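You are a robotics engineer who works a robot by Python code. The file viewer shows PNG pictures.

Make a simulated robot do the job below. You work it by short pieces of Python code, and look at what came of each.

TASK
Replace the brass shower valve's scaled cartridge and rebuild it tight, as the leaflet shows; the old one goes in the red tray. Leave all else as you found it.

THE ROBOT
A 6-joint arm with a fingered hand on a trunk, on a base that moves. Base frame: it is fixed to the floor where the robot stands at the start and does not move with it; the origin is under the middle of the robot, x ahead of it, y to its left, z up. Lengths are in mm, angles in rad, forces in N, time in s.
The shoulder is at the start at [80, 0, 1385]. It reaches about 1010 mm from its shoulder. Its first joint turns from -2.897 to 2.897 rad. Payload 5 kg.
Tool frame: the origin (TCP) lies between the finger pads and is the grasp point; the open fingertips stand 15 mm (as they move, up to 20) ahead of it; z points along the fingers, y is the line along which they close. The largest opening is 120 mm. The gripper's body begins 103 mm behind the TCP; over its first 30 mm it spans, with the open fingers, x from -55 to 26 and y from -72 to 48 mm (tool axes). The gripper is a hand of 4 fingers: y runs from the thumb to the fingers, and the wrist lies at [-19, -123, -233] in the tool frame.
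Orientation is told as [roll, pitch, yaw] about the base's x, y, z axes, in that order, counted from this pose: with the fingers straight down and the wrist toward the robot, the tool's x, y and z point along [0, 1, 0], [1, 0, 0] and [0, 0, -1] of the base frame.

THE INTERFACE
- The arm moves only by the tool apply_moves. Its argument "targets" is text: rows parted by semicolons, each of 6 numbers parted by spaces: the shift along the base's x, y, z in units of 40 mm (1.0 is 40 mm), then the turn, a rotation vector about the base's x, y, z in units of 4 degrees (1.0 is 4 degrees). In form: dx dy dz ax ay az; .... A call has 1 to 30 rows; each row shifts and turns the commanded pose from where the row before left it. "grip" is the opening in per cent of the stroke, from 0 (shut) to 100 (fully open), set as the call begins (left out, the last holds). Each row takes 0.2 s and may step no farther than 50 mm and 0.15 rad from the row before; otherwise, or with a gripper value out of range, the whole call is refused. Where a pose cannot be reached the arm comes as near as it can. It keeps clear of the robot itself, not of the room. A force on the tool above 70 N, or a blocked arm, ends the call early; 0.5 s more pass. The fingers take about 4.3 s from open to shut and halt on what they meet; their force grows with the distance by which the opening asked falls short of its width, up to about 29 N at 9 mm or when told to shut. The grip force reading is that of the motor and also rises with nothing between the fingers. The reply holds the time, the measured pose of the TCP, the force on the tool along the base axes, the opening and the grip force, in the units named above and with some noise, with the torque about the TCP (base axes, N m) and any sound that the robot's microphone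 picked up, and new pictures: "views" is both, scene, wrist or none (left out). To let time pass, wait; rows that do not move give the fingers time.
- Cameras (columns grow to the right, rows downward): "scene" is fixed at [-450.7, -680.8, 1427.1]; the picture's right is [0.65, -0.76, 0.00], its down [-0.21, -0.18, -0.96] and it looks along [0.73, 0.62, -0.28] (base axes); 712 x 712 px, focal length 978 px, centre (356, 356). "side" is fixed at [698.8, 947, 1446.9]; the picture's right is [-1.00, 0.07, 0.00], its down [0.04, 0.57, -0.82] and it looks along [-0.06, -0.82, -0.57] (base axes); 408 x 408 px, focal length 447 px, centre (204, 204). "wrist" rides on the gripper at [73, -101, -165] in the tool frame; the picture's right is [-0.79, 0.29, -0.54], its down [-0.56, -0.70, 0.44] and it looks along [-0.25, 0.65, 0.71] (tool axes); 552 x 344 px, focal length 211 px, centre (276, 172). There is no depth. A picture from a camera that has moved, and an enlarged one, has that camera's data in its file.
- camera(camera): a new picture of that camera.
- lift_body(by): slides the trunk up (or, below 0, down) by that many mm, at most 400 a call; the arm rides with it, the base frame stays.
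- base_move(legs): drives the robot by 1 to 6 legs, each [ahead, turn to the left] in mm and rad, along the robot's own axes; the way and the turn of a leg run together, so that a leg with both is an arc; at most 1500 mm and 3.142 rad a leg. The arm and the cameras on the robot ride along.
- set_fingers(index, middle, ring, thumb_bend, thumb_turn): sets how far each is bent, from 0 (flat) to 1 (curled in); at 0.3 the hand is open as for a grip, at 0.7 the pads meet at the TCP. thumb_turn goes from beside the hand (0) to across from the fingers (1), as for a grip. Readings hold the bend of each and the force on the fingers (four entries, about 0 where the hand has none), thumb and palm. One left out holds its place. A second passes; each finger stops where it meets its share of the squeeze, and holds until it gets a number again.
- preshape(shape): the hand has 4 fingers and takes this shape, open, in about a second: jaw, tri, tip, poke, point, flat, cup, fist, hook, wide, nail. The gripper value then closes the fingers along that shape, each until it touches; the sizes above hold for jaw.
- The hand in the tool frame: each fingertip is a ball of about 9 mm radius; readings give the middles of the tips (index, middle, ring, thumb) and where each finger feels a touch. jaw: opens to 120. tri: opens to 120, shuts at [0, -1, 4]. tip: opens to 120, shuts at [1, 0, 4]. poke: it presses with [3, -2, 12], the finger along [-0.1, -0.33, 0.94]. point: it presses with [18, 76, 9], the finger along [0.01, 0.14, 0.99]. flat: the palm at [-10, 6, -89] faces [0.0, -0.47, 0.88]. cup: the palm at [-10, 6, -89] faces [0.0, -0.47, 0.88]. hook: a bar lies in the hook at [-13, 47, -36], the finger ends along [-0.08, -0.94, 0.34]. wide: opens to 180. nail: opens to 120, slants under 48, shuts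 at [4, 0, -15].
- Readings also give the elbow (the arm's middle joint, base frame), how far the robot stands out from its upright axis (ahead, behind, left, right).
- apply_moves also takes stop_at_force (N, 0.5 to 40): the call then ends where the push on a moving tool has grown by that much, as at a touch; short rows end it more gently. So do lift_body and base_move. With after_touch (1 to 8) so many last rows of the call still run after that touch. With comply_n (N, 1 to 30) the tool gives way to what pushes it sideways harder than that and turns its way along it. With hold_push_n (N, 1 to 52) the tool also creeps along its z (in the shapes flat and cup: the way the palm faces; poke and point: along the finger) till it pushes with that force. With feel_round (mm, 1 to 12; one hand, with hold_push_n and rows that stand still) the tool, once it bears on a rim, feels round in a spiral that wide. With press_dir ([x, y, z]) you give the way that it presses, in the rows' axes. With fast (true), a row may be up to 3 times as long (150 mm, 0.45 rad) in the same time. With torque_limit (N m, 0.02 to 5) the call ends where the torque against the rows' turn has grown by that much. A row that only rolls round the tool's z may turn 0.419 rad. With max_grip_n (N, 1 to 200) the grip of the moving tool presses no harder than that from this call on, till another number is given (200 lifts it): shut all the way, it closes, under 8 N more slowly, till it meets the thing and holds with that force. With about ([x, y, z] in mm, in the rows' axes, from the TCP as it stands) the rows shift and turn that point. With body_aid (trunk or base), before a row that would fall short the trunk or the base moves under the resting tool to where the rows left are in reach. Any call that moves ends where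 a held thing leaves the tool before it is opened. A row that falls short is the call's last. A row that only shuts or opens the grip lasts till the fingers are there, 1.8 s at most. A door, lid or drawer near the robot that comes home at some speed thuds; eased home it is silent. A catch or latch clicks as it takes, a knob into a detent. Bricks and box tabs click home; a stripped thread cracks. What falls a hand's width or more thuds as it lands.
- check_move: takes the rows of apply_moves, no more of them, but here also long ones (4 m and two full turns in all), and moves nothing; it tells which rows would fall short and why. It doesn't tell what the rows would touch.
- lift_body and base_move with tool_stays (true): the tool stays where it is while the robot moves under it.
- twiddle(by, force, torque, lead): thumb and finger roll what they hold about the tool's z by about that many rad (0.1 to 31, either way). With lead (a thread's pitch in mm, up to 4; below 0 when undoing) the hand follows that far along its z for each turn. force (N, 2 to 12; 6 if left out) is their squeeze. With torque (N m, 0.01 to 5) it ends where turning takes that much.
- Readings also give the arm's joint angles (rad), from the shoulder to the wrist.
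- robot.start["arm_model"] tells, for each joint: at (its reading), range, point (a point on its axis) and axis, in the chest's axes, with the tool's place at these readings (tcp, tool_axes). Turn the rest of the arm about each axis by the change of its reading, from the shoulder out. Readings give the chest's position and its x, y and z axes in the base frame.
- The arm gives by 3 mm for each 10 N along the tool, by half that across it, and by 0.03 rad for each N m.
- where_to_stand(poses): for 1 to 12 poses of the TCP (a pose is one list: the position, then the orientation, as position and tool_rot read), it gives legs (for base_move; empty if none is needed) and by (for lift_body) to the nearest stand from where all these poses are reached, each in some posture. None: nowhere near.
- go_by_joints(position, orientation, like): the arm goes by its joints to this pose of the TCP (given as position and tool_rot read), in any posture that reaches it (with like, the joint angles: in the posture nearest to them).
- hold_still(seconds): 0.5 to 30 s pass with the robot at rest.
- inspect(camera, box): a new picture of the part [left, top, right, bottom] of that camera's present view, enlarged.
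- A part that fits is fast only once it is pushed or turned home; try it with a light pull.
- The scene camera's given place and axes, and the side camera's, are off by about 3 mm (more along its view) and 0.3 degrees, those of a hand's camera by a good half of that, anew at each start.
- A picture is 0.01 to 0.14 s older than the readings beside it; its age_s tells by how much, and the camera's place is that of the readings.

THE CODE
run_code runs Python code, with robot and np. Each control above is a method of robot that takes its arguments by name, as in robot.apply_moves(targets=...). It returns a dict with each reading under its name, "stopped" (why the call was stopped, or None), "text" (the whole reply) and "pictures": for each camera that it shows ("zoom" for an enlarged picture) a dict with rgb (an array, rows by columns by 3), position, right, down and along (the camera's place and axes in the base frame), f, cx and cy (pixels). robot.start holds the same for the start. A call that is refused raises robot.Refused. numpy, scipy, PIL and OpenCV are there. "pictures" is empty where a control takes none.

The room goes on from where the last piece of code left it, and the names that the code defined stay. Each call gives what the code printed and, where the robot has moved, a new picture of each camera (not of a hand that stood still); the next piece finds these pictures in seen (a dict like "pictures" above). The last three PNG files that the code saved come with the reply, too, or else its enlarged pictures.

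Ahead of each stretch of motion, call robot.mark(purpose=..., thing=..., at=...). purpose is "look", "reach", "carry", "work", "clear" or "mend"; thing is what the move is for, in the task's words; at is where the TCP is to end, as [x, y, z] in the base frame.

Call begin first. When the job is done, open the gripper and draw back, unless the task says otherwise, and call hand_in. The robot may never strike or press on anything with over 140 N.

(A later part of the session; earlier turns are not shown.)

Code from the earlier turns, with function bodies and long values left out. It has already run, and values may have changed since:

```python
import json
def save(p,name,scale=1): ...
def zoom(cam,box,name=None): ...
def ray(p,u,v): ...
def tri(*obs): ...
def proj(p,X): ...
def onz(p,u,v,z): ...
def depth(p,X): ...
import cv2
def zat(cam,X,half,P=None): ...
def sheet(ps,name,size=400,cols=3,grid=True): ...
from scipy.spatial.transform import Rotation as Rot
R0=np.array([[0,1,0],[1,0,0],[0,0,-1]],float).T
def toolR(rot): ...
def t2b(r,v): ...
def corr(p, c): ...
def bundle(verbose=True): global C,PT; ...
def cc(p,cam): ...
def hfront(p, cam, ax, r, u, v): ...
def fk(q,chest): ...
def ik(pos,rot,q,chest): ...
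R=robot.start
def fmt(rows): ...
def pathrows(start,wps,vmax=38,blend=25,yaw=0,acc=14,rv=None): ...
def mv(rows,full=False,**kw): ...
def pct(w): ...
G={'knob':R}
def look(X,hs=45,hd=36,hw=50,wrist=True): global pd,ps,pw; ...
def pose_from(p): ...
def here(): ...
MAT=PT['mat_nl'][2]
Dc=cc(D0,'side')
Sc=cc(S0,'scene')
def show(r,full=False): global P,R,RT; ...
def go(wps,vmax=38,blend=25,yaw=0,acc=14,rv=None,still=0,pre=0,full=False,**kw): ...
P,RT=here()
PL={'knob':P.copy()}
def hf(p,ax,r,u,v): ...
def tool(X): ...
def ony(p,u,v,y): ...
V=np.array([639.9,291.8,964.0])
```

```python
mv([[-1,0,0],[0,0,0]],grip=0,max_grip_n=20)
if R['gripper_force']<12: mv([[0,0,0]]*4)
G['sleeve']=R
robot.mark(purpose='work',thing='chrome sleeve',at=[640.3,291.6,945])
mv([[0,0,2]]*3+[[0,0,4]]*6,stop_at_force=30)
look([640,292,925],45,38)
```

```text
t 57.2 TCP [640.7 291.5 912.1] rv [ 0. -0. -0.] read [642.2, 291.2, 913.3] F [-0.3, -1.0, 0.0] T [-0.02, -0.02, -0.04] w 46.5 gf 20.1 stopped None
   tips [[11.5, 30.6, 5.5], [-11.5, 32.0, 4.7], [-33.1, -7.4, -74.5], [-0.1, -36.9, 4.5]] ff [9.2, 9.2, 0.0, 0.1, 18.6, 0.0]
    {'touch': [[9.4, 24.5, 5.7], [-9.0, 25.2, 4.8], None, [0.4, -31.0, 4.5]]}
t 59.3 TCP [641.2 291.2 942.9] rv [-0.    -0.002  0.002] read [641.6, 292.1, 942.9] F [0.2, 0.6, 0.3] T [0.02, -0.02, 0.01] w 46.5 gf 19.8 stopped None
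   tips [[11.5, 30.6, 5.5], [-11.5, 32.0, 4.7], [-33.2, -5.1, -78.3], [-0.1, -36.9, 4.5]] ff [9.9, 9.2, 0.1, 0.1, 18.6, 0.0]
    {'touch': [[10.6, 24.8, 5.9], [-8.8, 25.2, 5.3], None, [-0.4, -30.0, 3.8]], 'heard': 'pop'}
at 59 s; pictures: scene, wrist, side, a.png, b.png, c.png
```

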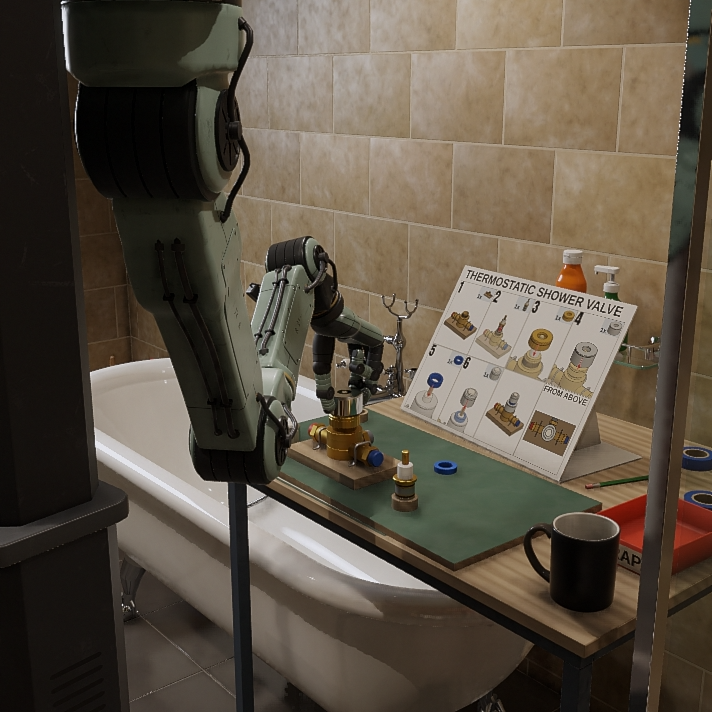

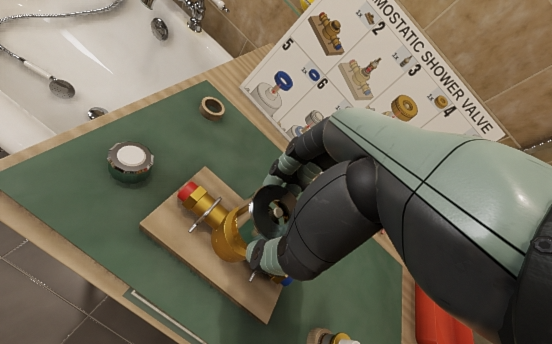

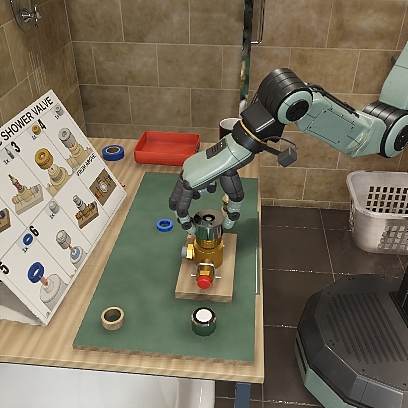

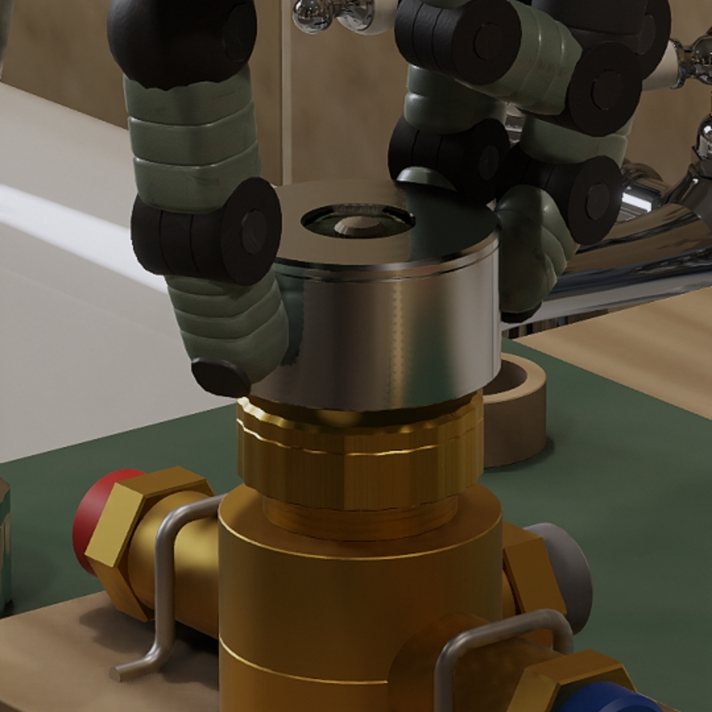

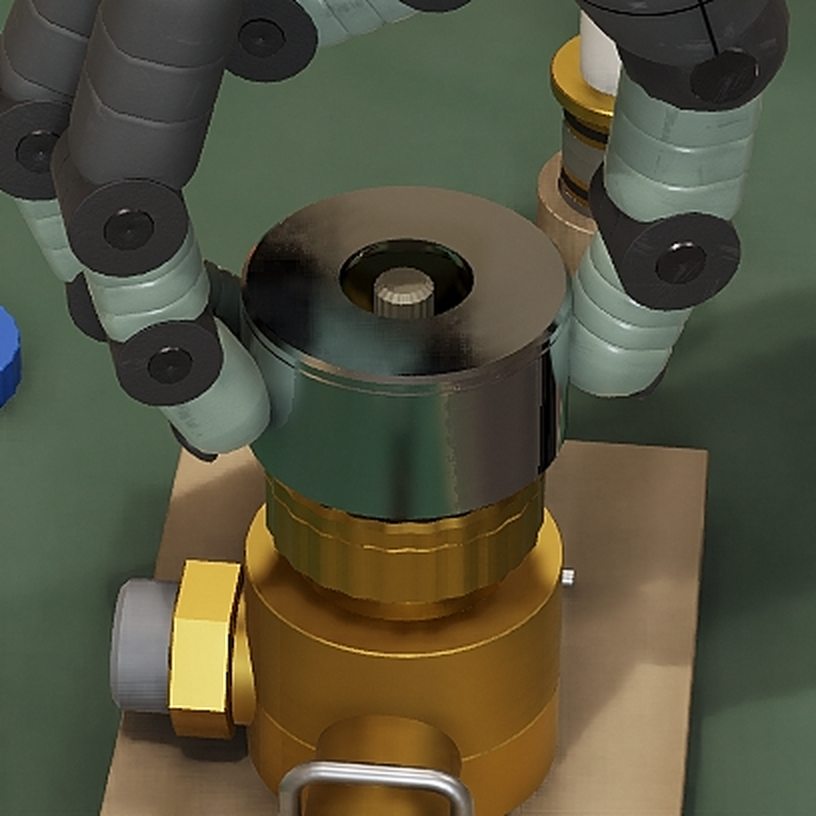

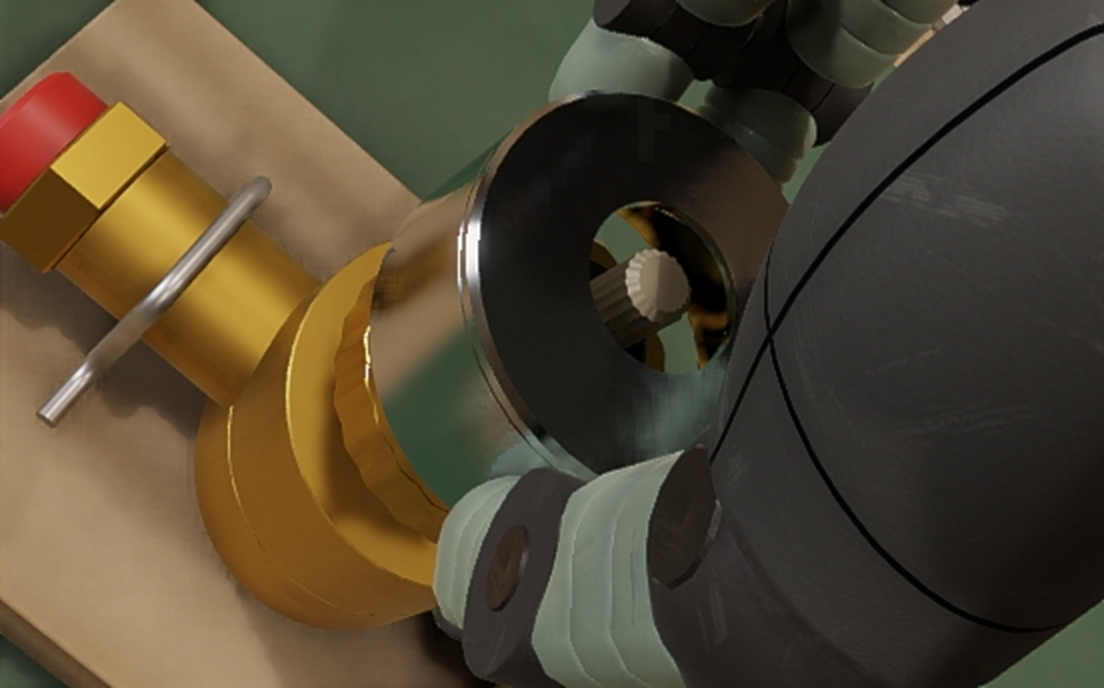

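```python
X,e=tri((ps,358,220),(pd,406,278),(pw,662,290));print('sleeve top',X,e,tool(X))
off=P[2]-(X[2]-30)
robot.mark(purpose='carry',thing='chrome sleeve',at=[712,82,MAT+off])
go([[P[0],P[1],998],[712,82,985],[712,82,MAT+off+4]],blend=22,vmax=36,acc=10)
mv([[0,0,-1.5]]*6,stop_at_force=3)
print('expected z',MAT+off)
look([640,292,915],36,30,wrist=False)
save(zat('side',[712,82,845],30,Dc),'c.png',2)
```

```text
sleeve top [639.606 291.514 953.743] [0.15, 0.37, 0.42] [  0.3  -1.6 -10.8]
t 62.8 TCP [712.   81.9 855.3] rv [-0.005 -0.004 -0.005] read [711.6, 81.6, 854.8] F [-0.4, 0.4, -0.8] T [0.02, -0.03, 0.0] w 46.6 gf 20.3 stopped None
   tips [[11.5, 30.6, 5.5], [-11.4, 31.4, 4.6], [-33.2, -5.1, -78.3], [-0.1, -36.9, 4.5]] ff [9.9, 9.0, 0.0, 0.1, 18.6, 0.1]
    {'touch': [[9.6, 24.8, 5.0], [-9.3, 24.5, 4.4], None, [0.3, -30.3, 3.8]]}
t 64.3 TCP [710.8  81.6 851.5] rv [-0.003 -0.004 -0.006] read [712.6, 82.2, 850.7] F [0.3, 0.3, 0.2] T [-0.01, 0.02, -0.02] w 46.4 gf 20.0 stopped stopped in row 5: the force on the tool changed by as much as was asked; the commanded pose now lies on the row's line, as far along as the tool got
   tips [[11.5, 30.6, 5.5], [-11.4, 31.4, 4.6], [-33.2, -5.1, -78.3], [-0.1, -36.9, 4.5]] ff [10.2, 9.3, 0.1, 0.0, 18.8, 0.0]
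    {'touch': [[10.3, 24.8, 4.8], [-8.8, 25.2, 5.0], None, [1.2, -29.5, 3.7]]}
expected z 849.8977935314086
at 64 s; pictures: scene, wrist, side, a.png, b.png, c.png
```

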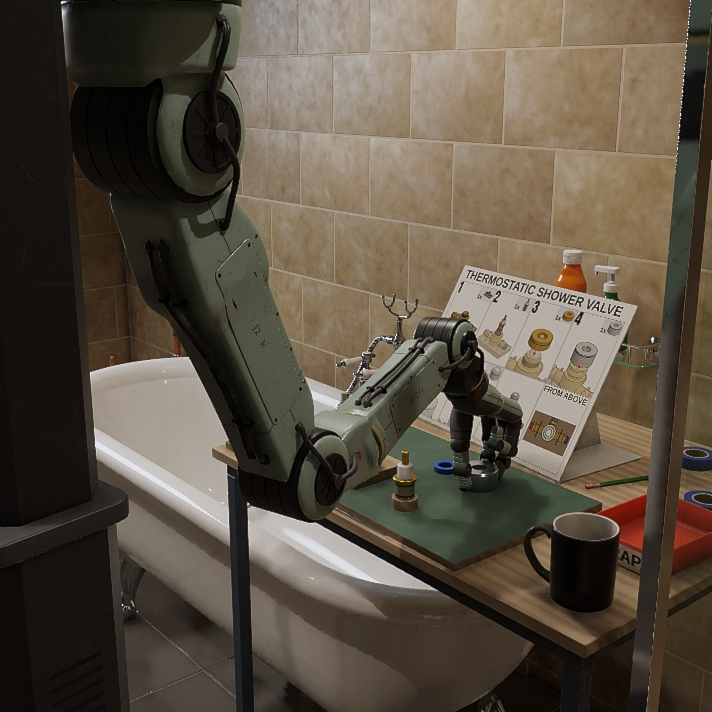

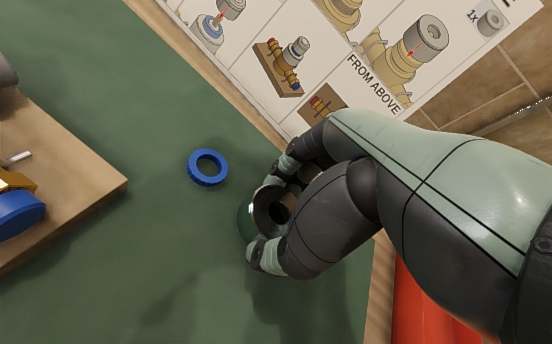

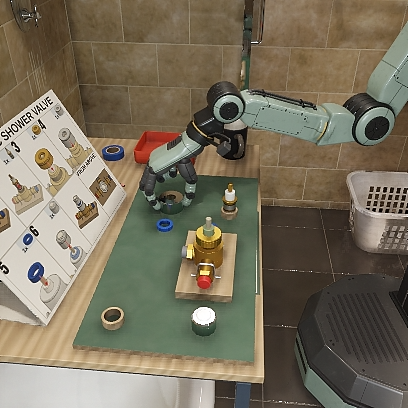

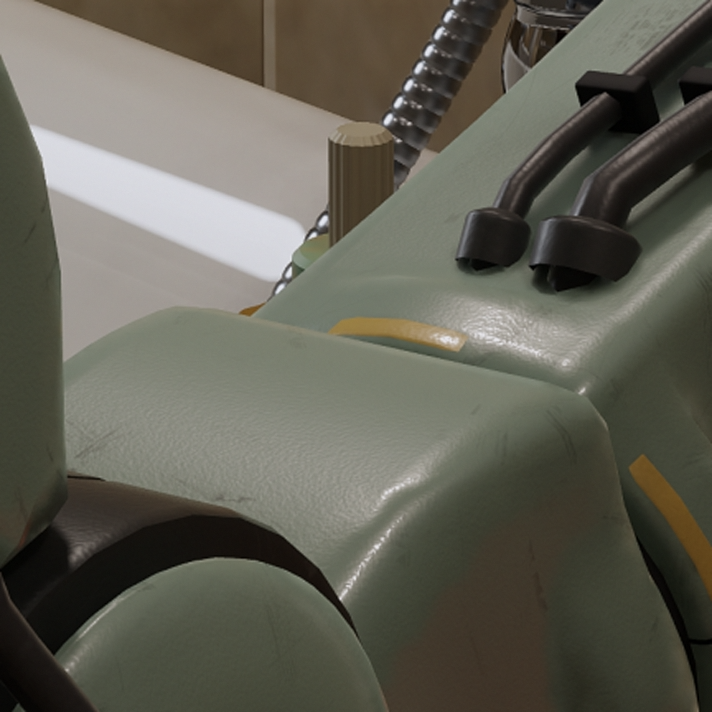

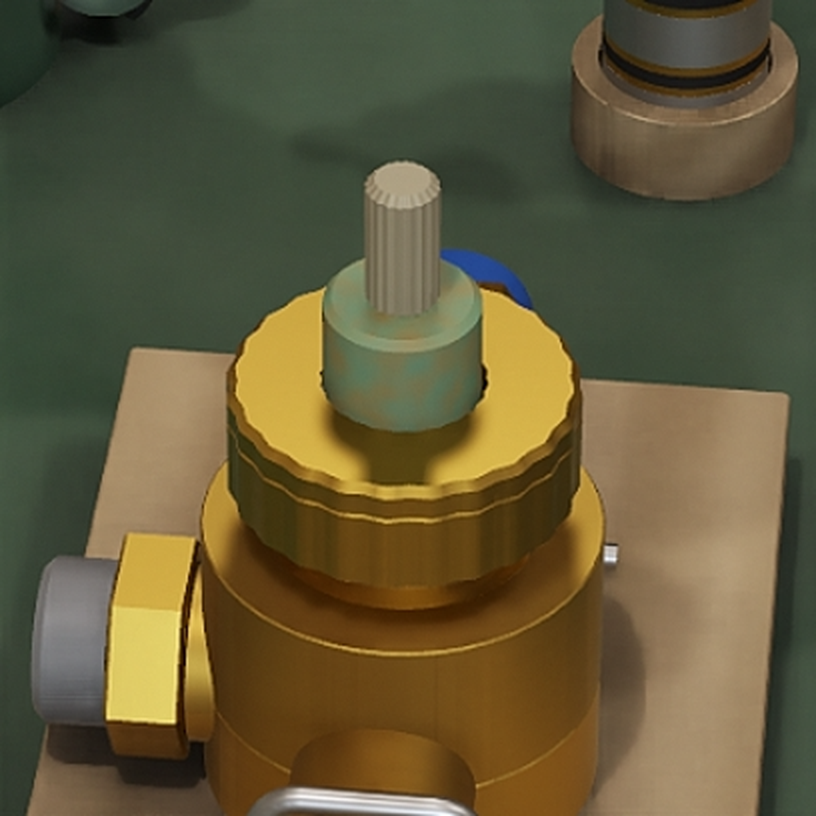

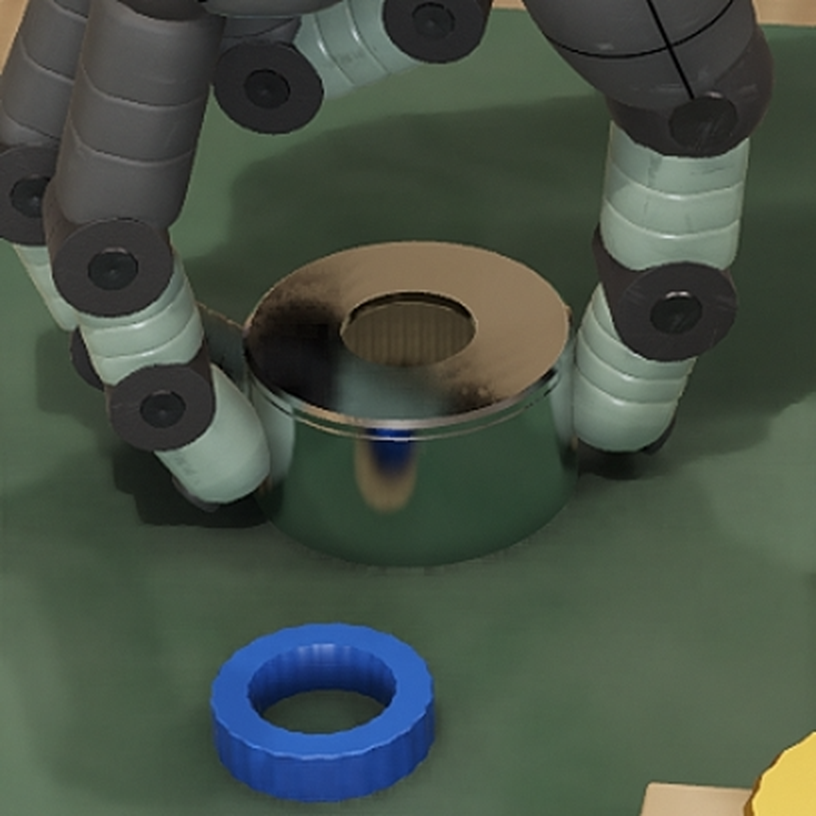

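```python
print('nut top',hf(pd,V,23,403,487),'chamfer',hf(pd,V,24.5,403,501),'bottom',hf(pd,V,24.5,403,586),'dia',(582-226)*depth(pd,[640,292,916])/pd['f'])
PL['sleeve']=P.copy()
def rv_to(yaw,pitch=0):
    cur=Rot.from_euler('xyz',R['tool_rot']);cur2=Rot.from_matrix(RT@R0.T)
    cur=Rot.concatenate([cur,cur2]).mean()
    return (Rot.from_euler('xyz',[0,pitch,yaw])*cur.inv()).as_rotvec()
robot.mark(purpose='clear',thing='chrome sleeve',at=[712,82,900])
mv([[0,0,0]],grip=pct(60))
robot.mark(purpose='reach',thing='brass nut',at=[639.9,291.7,914])
rows=pathrows(P,[[P[0],P[1],985],[639.9,291.7,985],[639.9,291.7,914]],blend=55)
n=len(rows);w=np.zeros(n);w[3:n-3]=np.sin(np.linspace(0.3,np.pi-0.3,n-6));w/=w.sum()
rv=rv_to(-np.pi/3)
for r,k in zip(rows,w): r[3:]=rv*k
print(n,max(w)*np.pi/3,robot.check_move(targets=fmt(rows))['text'])
```

```text
nut top 918.8 chamfer 917.5 bottom 902.5 dia 49.33431344409904
t 65.8 TCP [710.8  81.6 851.1] rv [-0.003 -0.004 -0.006] read [712.6, 82.2, 850.3] F [0.08, -0.11, 0.43] T [0.02, -0.02, 0.01] w 60.6 gf 0.1 stopped None
   tips [[11.7, 39.4, 5.0], [-10.8, 40.3, 5.2], [-32.5, -7.9, -66.3], [0.2, -40.7, 4.2]] ff [0.0, 0.0, 0.1, 0.0, 0.0, 0.0]
13 0.22100032215245977 every row is in reach
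fingertips at the last pose, as now bent (base frame): [[670.0, 264.0, 909.0], [651.0, 252.0, 909.0], [608.0, 282.0, 980.0], [620.0, 328.0, 910.0]]
at 66 s; pictures: scene, wrist, side
```

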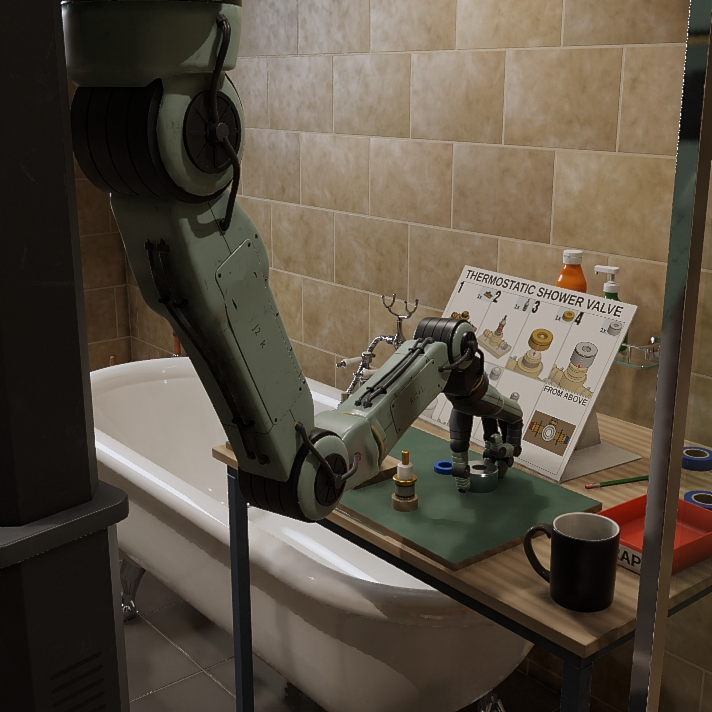

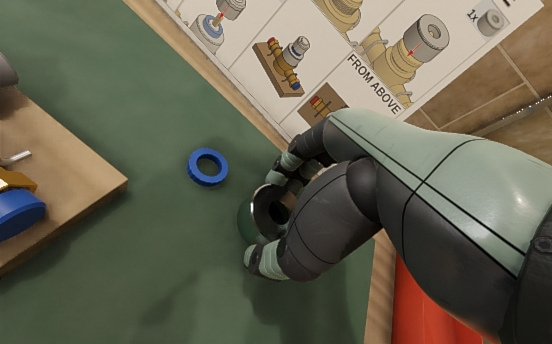

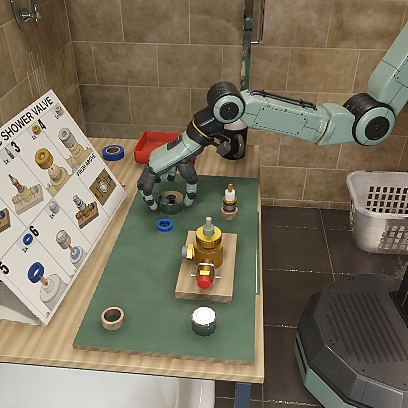

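```python
import re
def aim():
    # commanded TCP, from check_move's fingertip forecast
    est=[]
    Rt=toolR(R['tool_rot']);tips=np.array(R['fingertips'])
    for k in range(5):
        d=np.ones(3)*(k-2)*0.2
        t=robot.check_move(targets=fmt([np.r_[d,0,0,0]]))['text']
        a=np.array(json.loads(re.search(r'\(base frame\): (\[\[.*?\]\])',t).group(1)))
        est.append((a-tips@Rt.T).mean(0)-d)
    return np.mean(est,0)
A=aim();print('aim',A,P)
def travel(wps,yaw=None,pitch=0,skip=(1,1),vmax=38,blend=45,acc=14,pre=0,**kw):
    rows=pathrows(aim(),wps,vmax=vmax,blend=blend,acc=acc)
    if yaw is not None:
        n=len(rows);w=np.zeros(n);w[skip[0]:n-skip[1]]=1;w[skip[0]]=0.6;w[n-skip[1]-1]=0.6;w/=w.sum()
        rv=rv_to(yaw,pitch)
        for r,k in zip(rows,w): r[3:]=rv*k
    return show(robot.apply_moves(targets=fmt([np.zeros(6)]*pre+rows),**kw))
travel([[A[0],A[1],985],[639.9,291.7,985],[639.9,291.7,914.5]],yaw=-np.pi/3,skip=(2,1),blend=55)
print(aim())
look([640,292,915],40,34)
```

```text
aim [711.274  81.618 850.997] [710.823  81.572 851.087]
t 68.8 TCP [638.5 292.8 912.5] rv [ 0.004 -0.001 -1.043] read [640.0, 291.8, 913.1] F [0.5, -0.1, -0.1] T [-0.01, 0.03, 0.01] w 60.5 gf 0.1 stopped None
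   tips [[11.7, 39.4, 5.0], [-10.8, 40.3, 5.2], [-32.5, -7.9, -66.3], [0.2, -40.7, 4.2]] ff [0.0, 0.0, 0.0, 0.0, 0.0, 0.0]
[639.628 292.082 914.449]
at 69 s; pictures: scene, wrist, side, a.png, b.png, c.png
```

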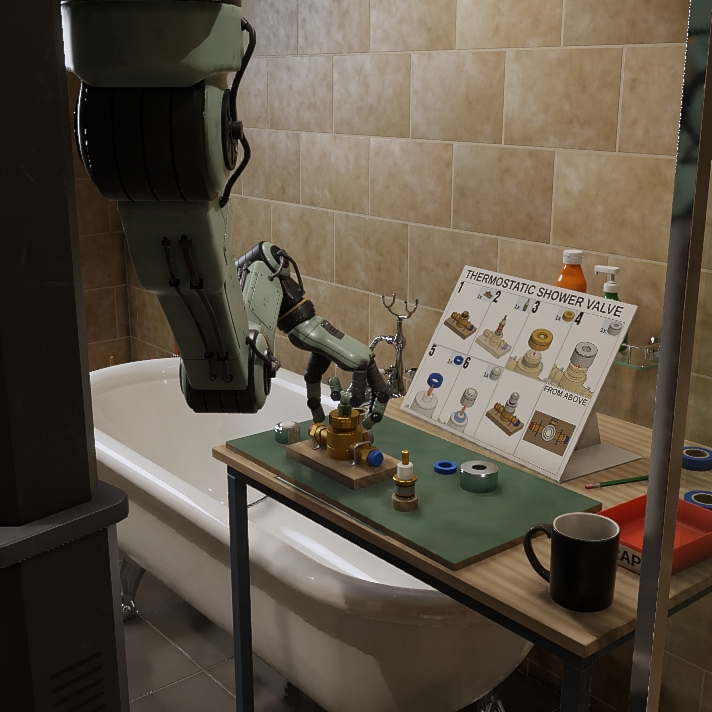

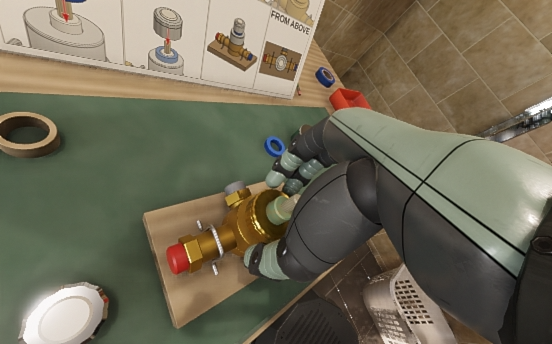

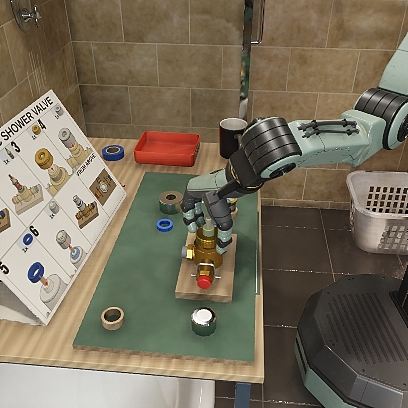

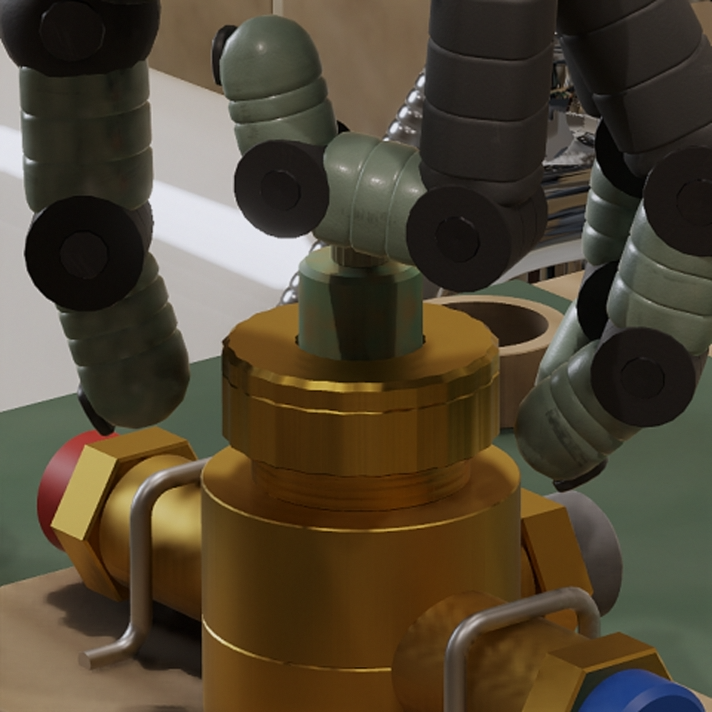

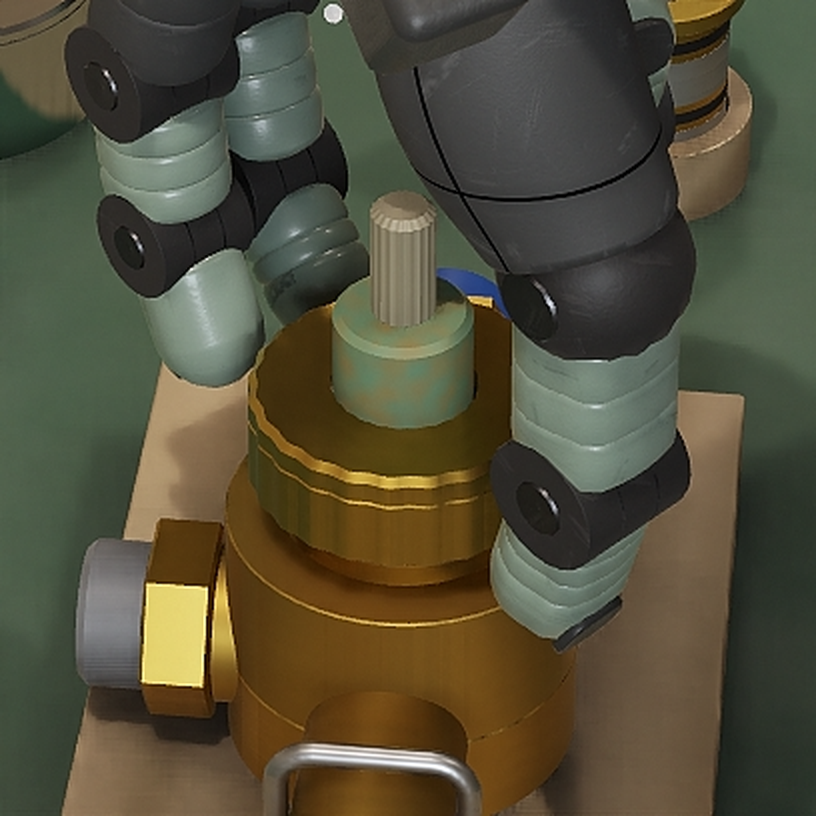

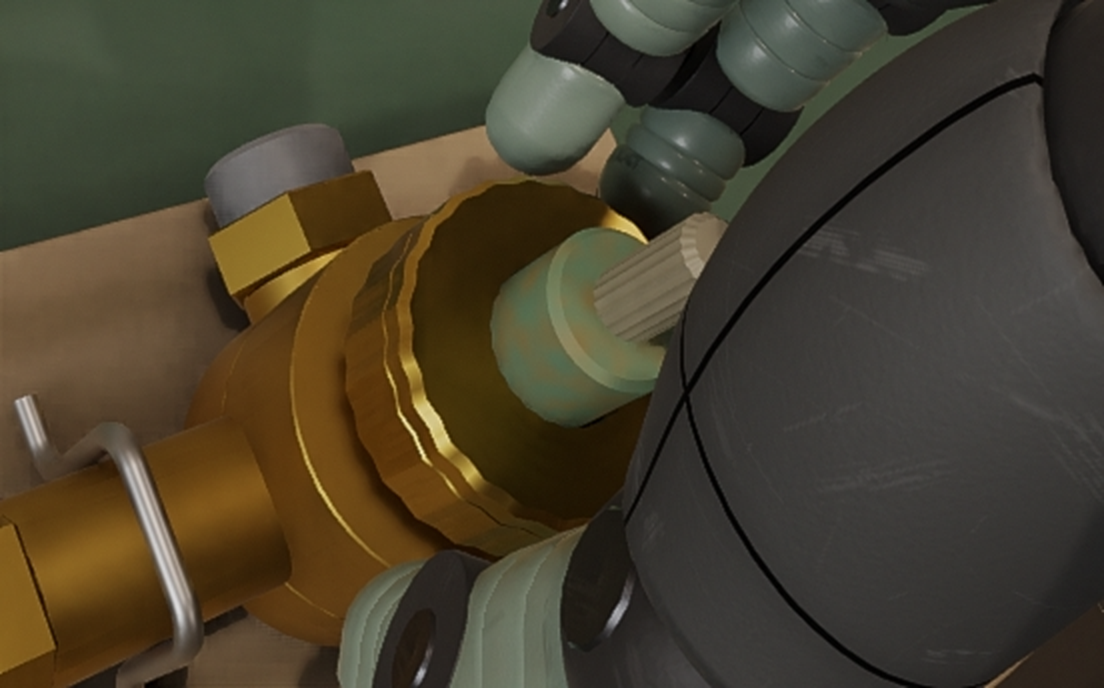

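```python
print('th',tri((ps,135,375),(pd,560,572)),'nut bottom',hf(ps,V,24.6,361,476))
mv([[0,0,1],[0,0,0]],grip=0,max_grip_n=200)
robot.mark(purpose='work',thing='brass nut',at=[639.9,291.7,916])
mv([[0,0,0,0,0,0.03]]*3+[[0,0,0,0,0,0.05]]*3,torque_limit=0.15)
```

```text
th (array([619.003, 327.009, 909.064]), [0.16, 0.16]) nut bottom 901.7
t 69.7 TCP [640.7 292.8 914.6] rv [ 0.004 -0.001 -1.04 ] read [640.5, 291.7, 915.0] F [-0.2, -1.5, 0.0] T [-0.03, 0.0, -0.02] w 42.4 gf 4.6 stopped None
   tips [[11.4, 30.1, 5.1], [-10.3, 29.6, 4.6], [-32.5, -7.9, -66.3], [-0.5, -34.2, 3.8]] ff [1.2, 1.5, 0.0, 0.1, 1.0, 0.0]
    {'touch': [[8.0, 23.5, 5.1], [-8.7, 23.1, 4.5], None, [0.4, -23.6, 4.3]]}
t 70.9 TCP [639.  292.5 914.5] rv [ 0.002  0.002 -0.979] read [640.6, 291.3, 915.0] F [-0.2, -2.3, -0.1] T [0.03, 0.0, -0.15] w 38.7 gf 28.9 stopped stopped in row 4: the torque grew by the amount asked; the commanded pose is now the measured one
   tips [[10.4, 27.6, 4.1], [-12.1, 28.1, 4.2], [-32.6, -7.1, -76.2], [1.2, -30.6, 2.7]] ff [12.9, 14.3, 0.0, 0.0, 26.7, 0.1]
    {'touch': [[9.4, 23.0, 4.2], [-9.3, 22.2, 4.3], None, [2.3, -24.1, 3.0]]}
at 71 s; pictures: scene, wrist, side
```

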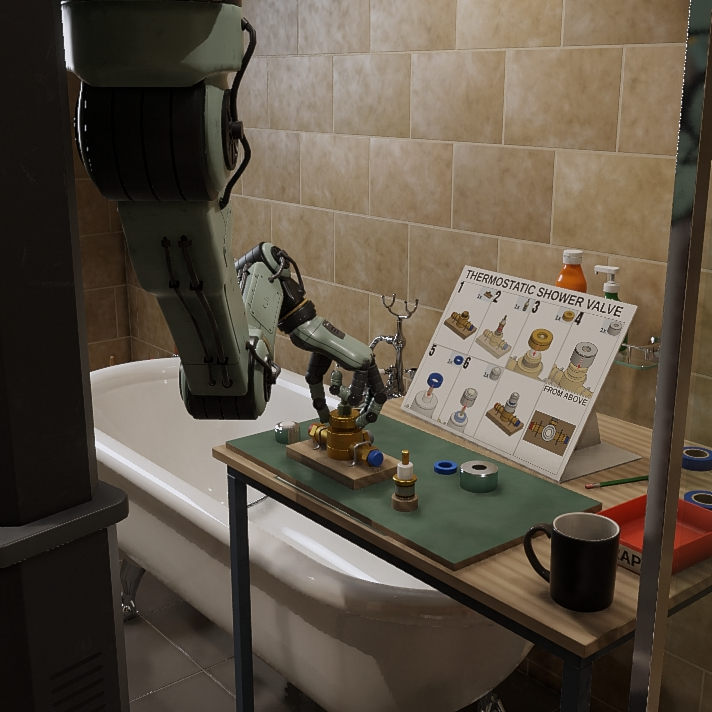

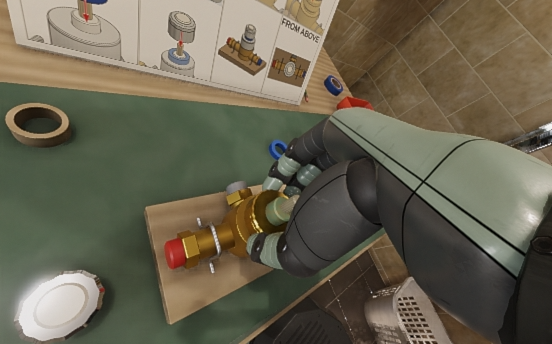

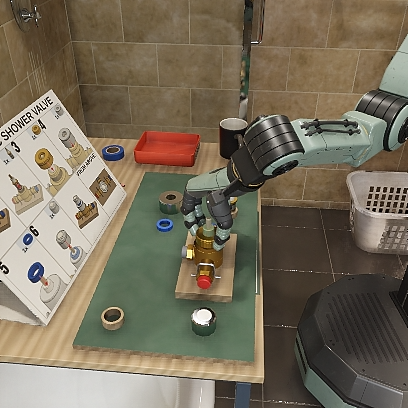

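```python
def nutpic():
    return cc(zat('scene',[640,292,910],22,Sc),'scene')
pics=[nutpic()];tq=[]
for i in range(3):
    mv([[0,0,0,0,0,0.04]]*2,torque_limit=0.6);pics.append(nutpic());tq.append(R['ft_torque'][2])
    if abs(R['ft_torque'][2])<0.08: break
sheet(pics,'a.png',500,2)
```

```text
t 71.6 TCP [640.2 291.8 913.6] rv [ 0.003  0.005 -0.91 ] read [640.4, 291.0, 915.0] F [-1.2, -0.7, -0.2] T [0.03, 0.02, -0.36] w 38.7 gf 29.5 stopped None
   tips [[10.4, 27.6, 4.1], [-12.1, 28.1, 4.2], [-33.5, -5.5, -78.5], [3.2, -31.3, 3.2]] ff [13.0, 14.7, 0.0, 0.0, 27.7, 0.1]
    {'touch': [[8.4, 23.2, 4.3], [-9.2, 21.7, 3.9], None, [1.7, -23.4, 2.5]]}
t 72.2 TCP [639.1 291.5 914.1] rv [-0.     0.006 -0.829] read [640.4, 290.9, 915.0] F [0.9, -0.1, 0.1] T [0.0, -0.01, -0.37] w 38.5 gf 28.7 stopped None
   tips [[10.4, 27.6, 4.1], [-12.1, 28.1, 4.2], [-33.5, -5.5, -78.5], [3.2, -31.3, 3.2]] ff [13.0, 14.4, 0.1, 0.0, 27.8, 0.1]
    {'touch': [[9.6, 23.0, 4.6], [-8.6, 21.7, 4.3], None, [2.0, -24.9, 3.5]]}
t 72.8 TCP [640.2 292.8 914.5] rv [ 0.001  0.005 -0.746] read [640.9, 291.6, 914.9] F [1.2, 0.5, 0.1] T [-0.05, -0.02, -0.22] w 38.1 gf 28.7 stopped None
   tips [[10.4, 27.6, 4.1], [-12.1, 27.2, 5.3], [-33.5, -5.5, -78.5], [0.7, -31.2, 2.7]] ff [12.3, 16.0, 0.0, 0.0, 28.7, 0.0]
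    {'touch': [[9.0, 22.6, 3.6], [-9.6, 22.5, 5.1], None, [-0.4, -24.2, 2.8]]}
at 73 s; pictures: scene, wrist, side, a.png
```

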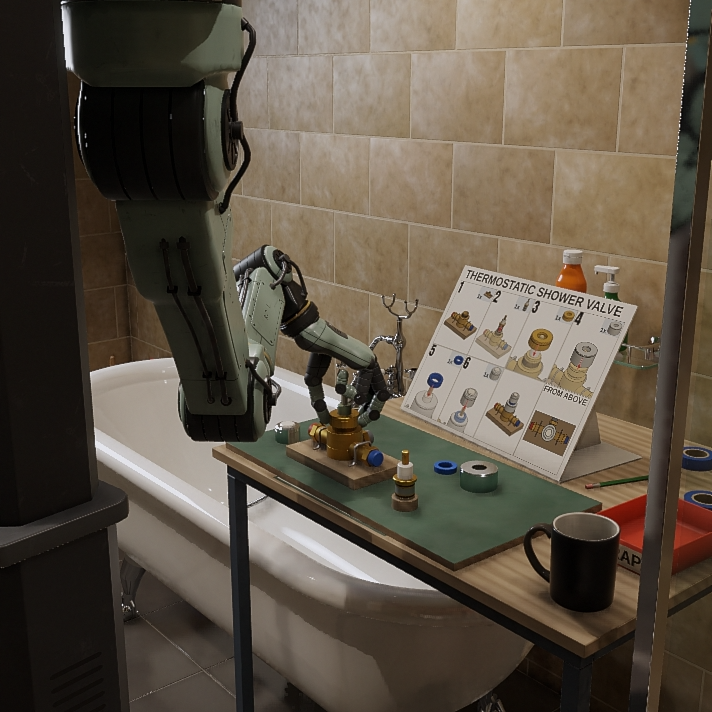

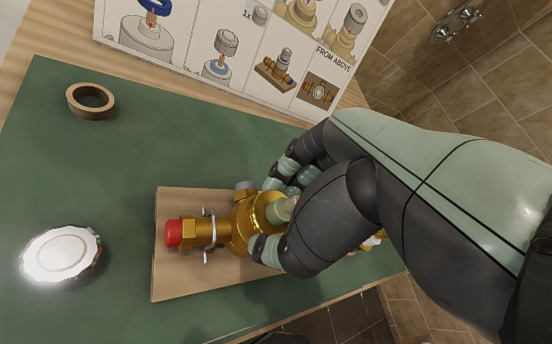

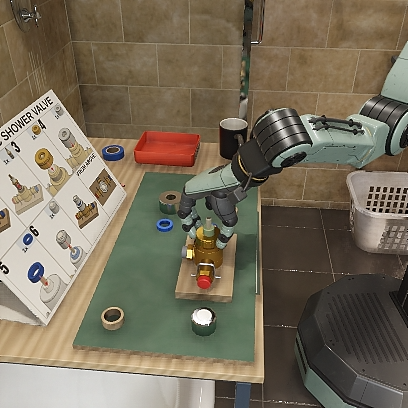

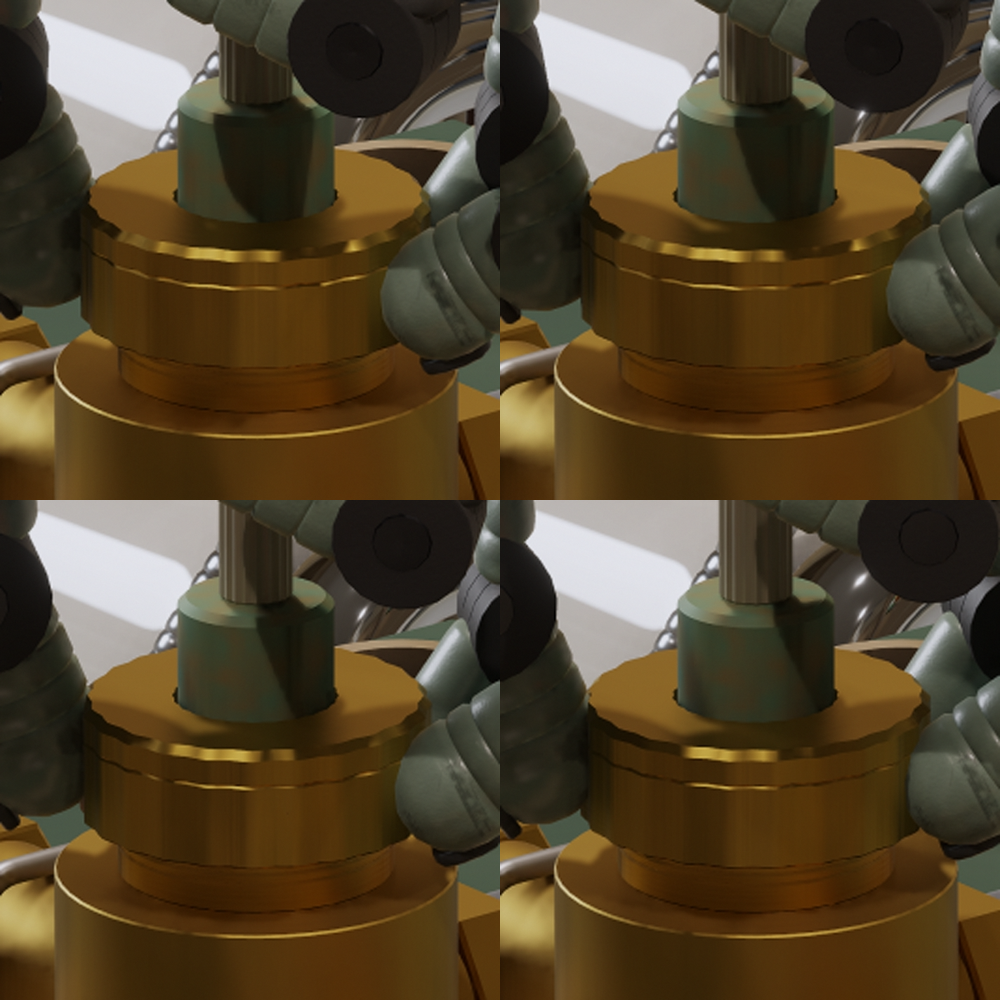

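```python
def turn(a,dz=0,vmax=0.33,acc=0.13,pre=0,dxy=(0,0),**kw):
    for n in range(1,31):
        v=np.minimum(np.minimum((np.arange(n)+0.7)*acc,(np.arange(n)[::-1]+0.6)*acc),vmax)
        if v.sum()>=abs(a): break
    v=v/v.sum()
    return mv([[0,0,0]]*pre+[[dxy[0]*k,dxy[1]*k,dz*k,0,0,a*k] for k in v],**kw)
turn(2.09-R['tool_rot'][2],dz=1.2,torque_limit=0.5)
print(aim(),R["joints allow a turn about the tool's z of"])
look([640,292,915],30,26)
```

```text
t 75.5 TCP [640.4 289.8 914.8] rv [-0.001 -0.002  2.097] read [639.3, 291.9, 915.0] F [-2.7, -1.0, -0.2] T [-0.05, 0.02, -0.01] w 37.2 gf 29.1 stopped None
   tips [[12.2, 27.2, 4.0], [-11.2, 27.2, 5.2], [-33.5, -5.5, -78.5], [0.0, -30.1, 3.1]] ff [13.9, 13.3, 0.0, 0.0, 26.4, 0.1]
    {'touch': [[8.8, 22.2, 4.2], [-9.2, 21.9, 4.7], None, [0.6, -25.7, 3.1]]}
[640.061 291.899 915.721] [3.491, -0.349]
at 75 s; pictures: scene, wrist, side, a.png, b.png, c.png
```

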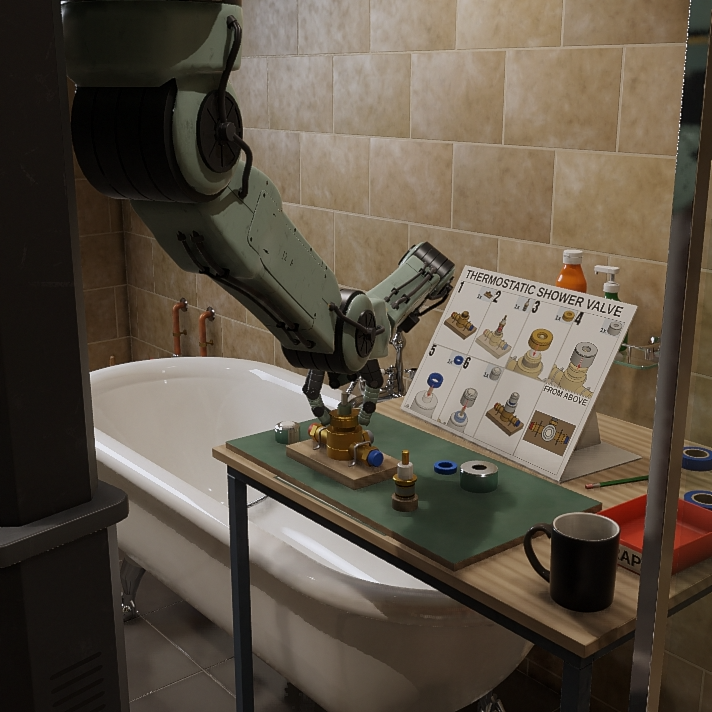

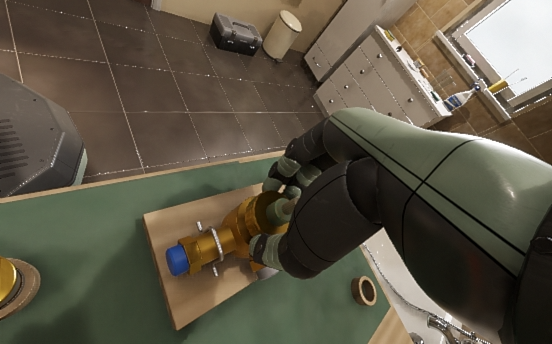

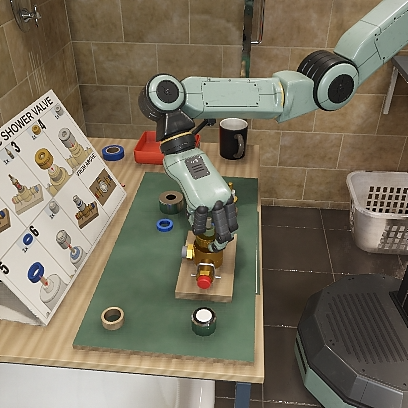

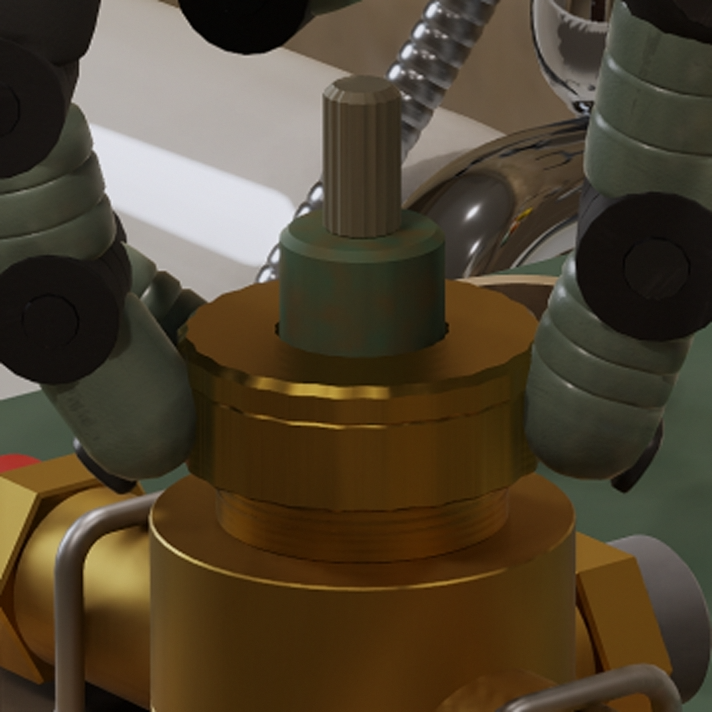

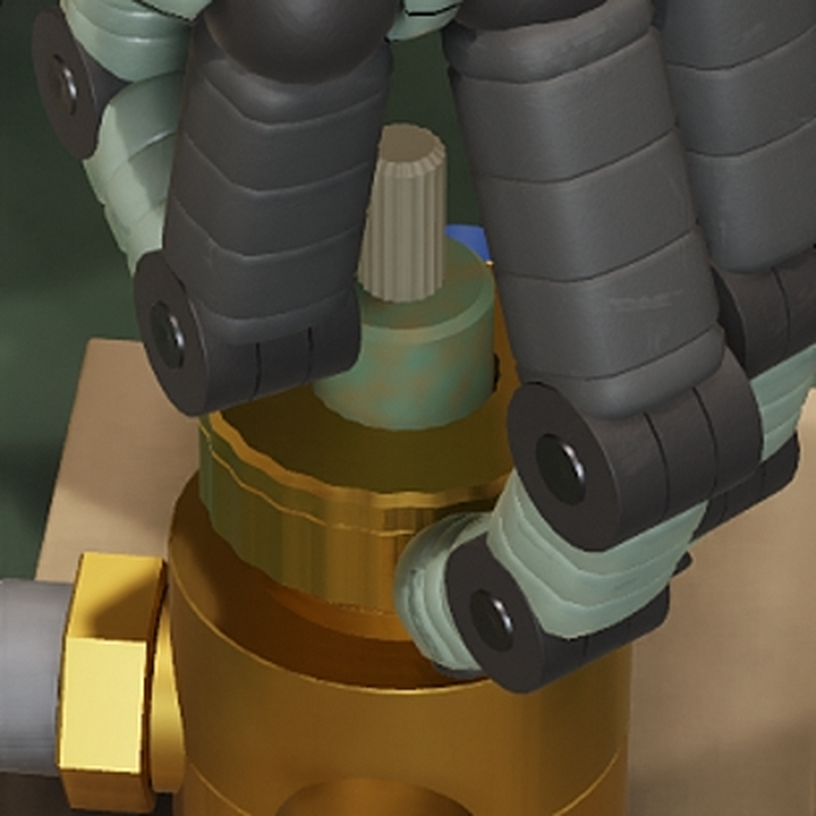

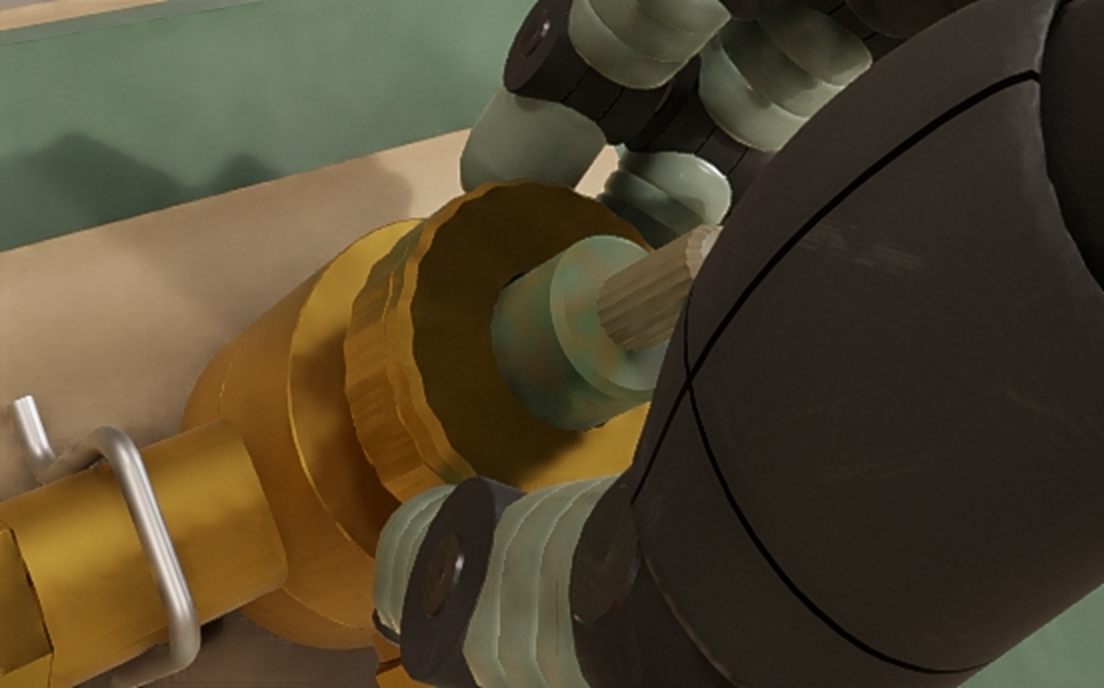

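```python
def profile(p,r=24.6,zs=np.arange(890,935,0.05),ang=14):
    g=cv2.cvtColor(p['rgb'].astype(np.uint8),cv2.COLOR_RGB2GRAY).astype(np.float32)
    d=p['position'][:2]-V[:2];a0=np.arctan2(d[1],d[0])
    from scipy.ndimage import map_coordinates
    out=[]
    for a in np.radians(np.linspace(-ang,ang,41)):
        uv=np.array([proj(p,[V[0]+r*np.cos(a0+a),V[1]+r*np.sin(a0+a),z]) for z in zs[[0,-1]]])
        u=np.linspace(*uv[:,0],len(zs));v=np.linspace(*uv[:,1],len(zs))
        out.append(map_coordinates(g,[v-0.5,u-0.5],order=1))
    return zs,np.mean(out,0)
def nutline(p=None):
    from scipy.signal import find_peaks
    zs,g=profile(p or nutpic())
    k,pr=find_peaks(g,prominence=4)
    return [(round(zs[i],2),round(float(x))) for i,x in zip(k,pr['prominences'])]
NUT0=pics[0]
for p in pics: print(nutline(p))
print(nutline())
```

```text
[(np.float64(891.4), 102), (np.float64(892.2), 4), (np.float64(899.95), 4), (np.float64(901.1), 9), (np.float64(913.2), 52), (np.float64(914.05), 4), (np.float64(918.45), 81), (np.float64(923.5), 8)]
[(np.float64(891.4), 99), (np.float64(892.25), 5), (np.float64(901.1), 9), (np.float64(913.25), 57), (np.float64(918.45), 81), (np.float64(923.7), 7)]
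[(np.float64(891.4), 93), (np.float64(892.45), 5), (np.float64(901.05), 8), (np.float64(902.05), 5), (np.float64(913.25), 57), (np.float64(917.5), 80), (np.float64(921.9), 5), (np.float64(923.85), 4)]
[(np.float64(891.4), 85), (np.float64(892.25), 4), (np.float64(901.15), 14), (np.float64(901.95), 4), (np.float64(913.3), 54), (np.float64(918.45), 71), (np.float64(922.05), 5)]
[(np.float64(891.4), 60), (np.float64(895.55), 4), (np.float64(899.95), 5), (np.float64(901.4), 8), (np.float64(913.95), 50), (np.float64(919.25), 75)]
at 75 s; pictures: 265_zoom.png
```

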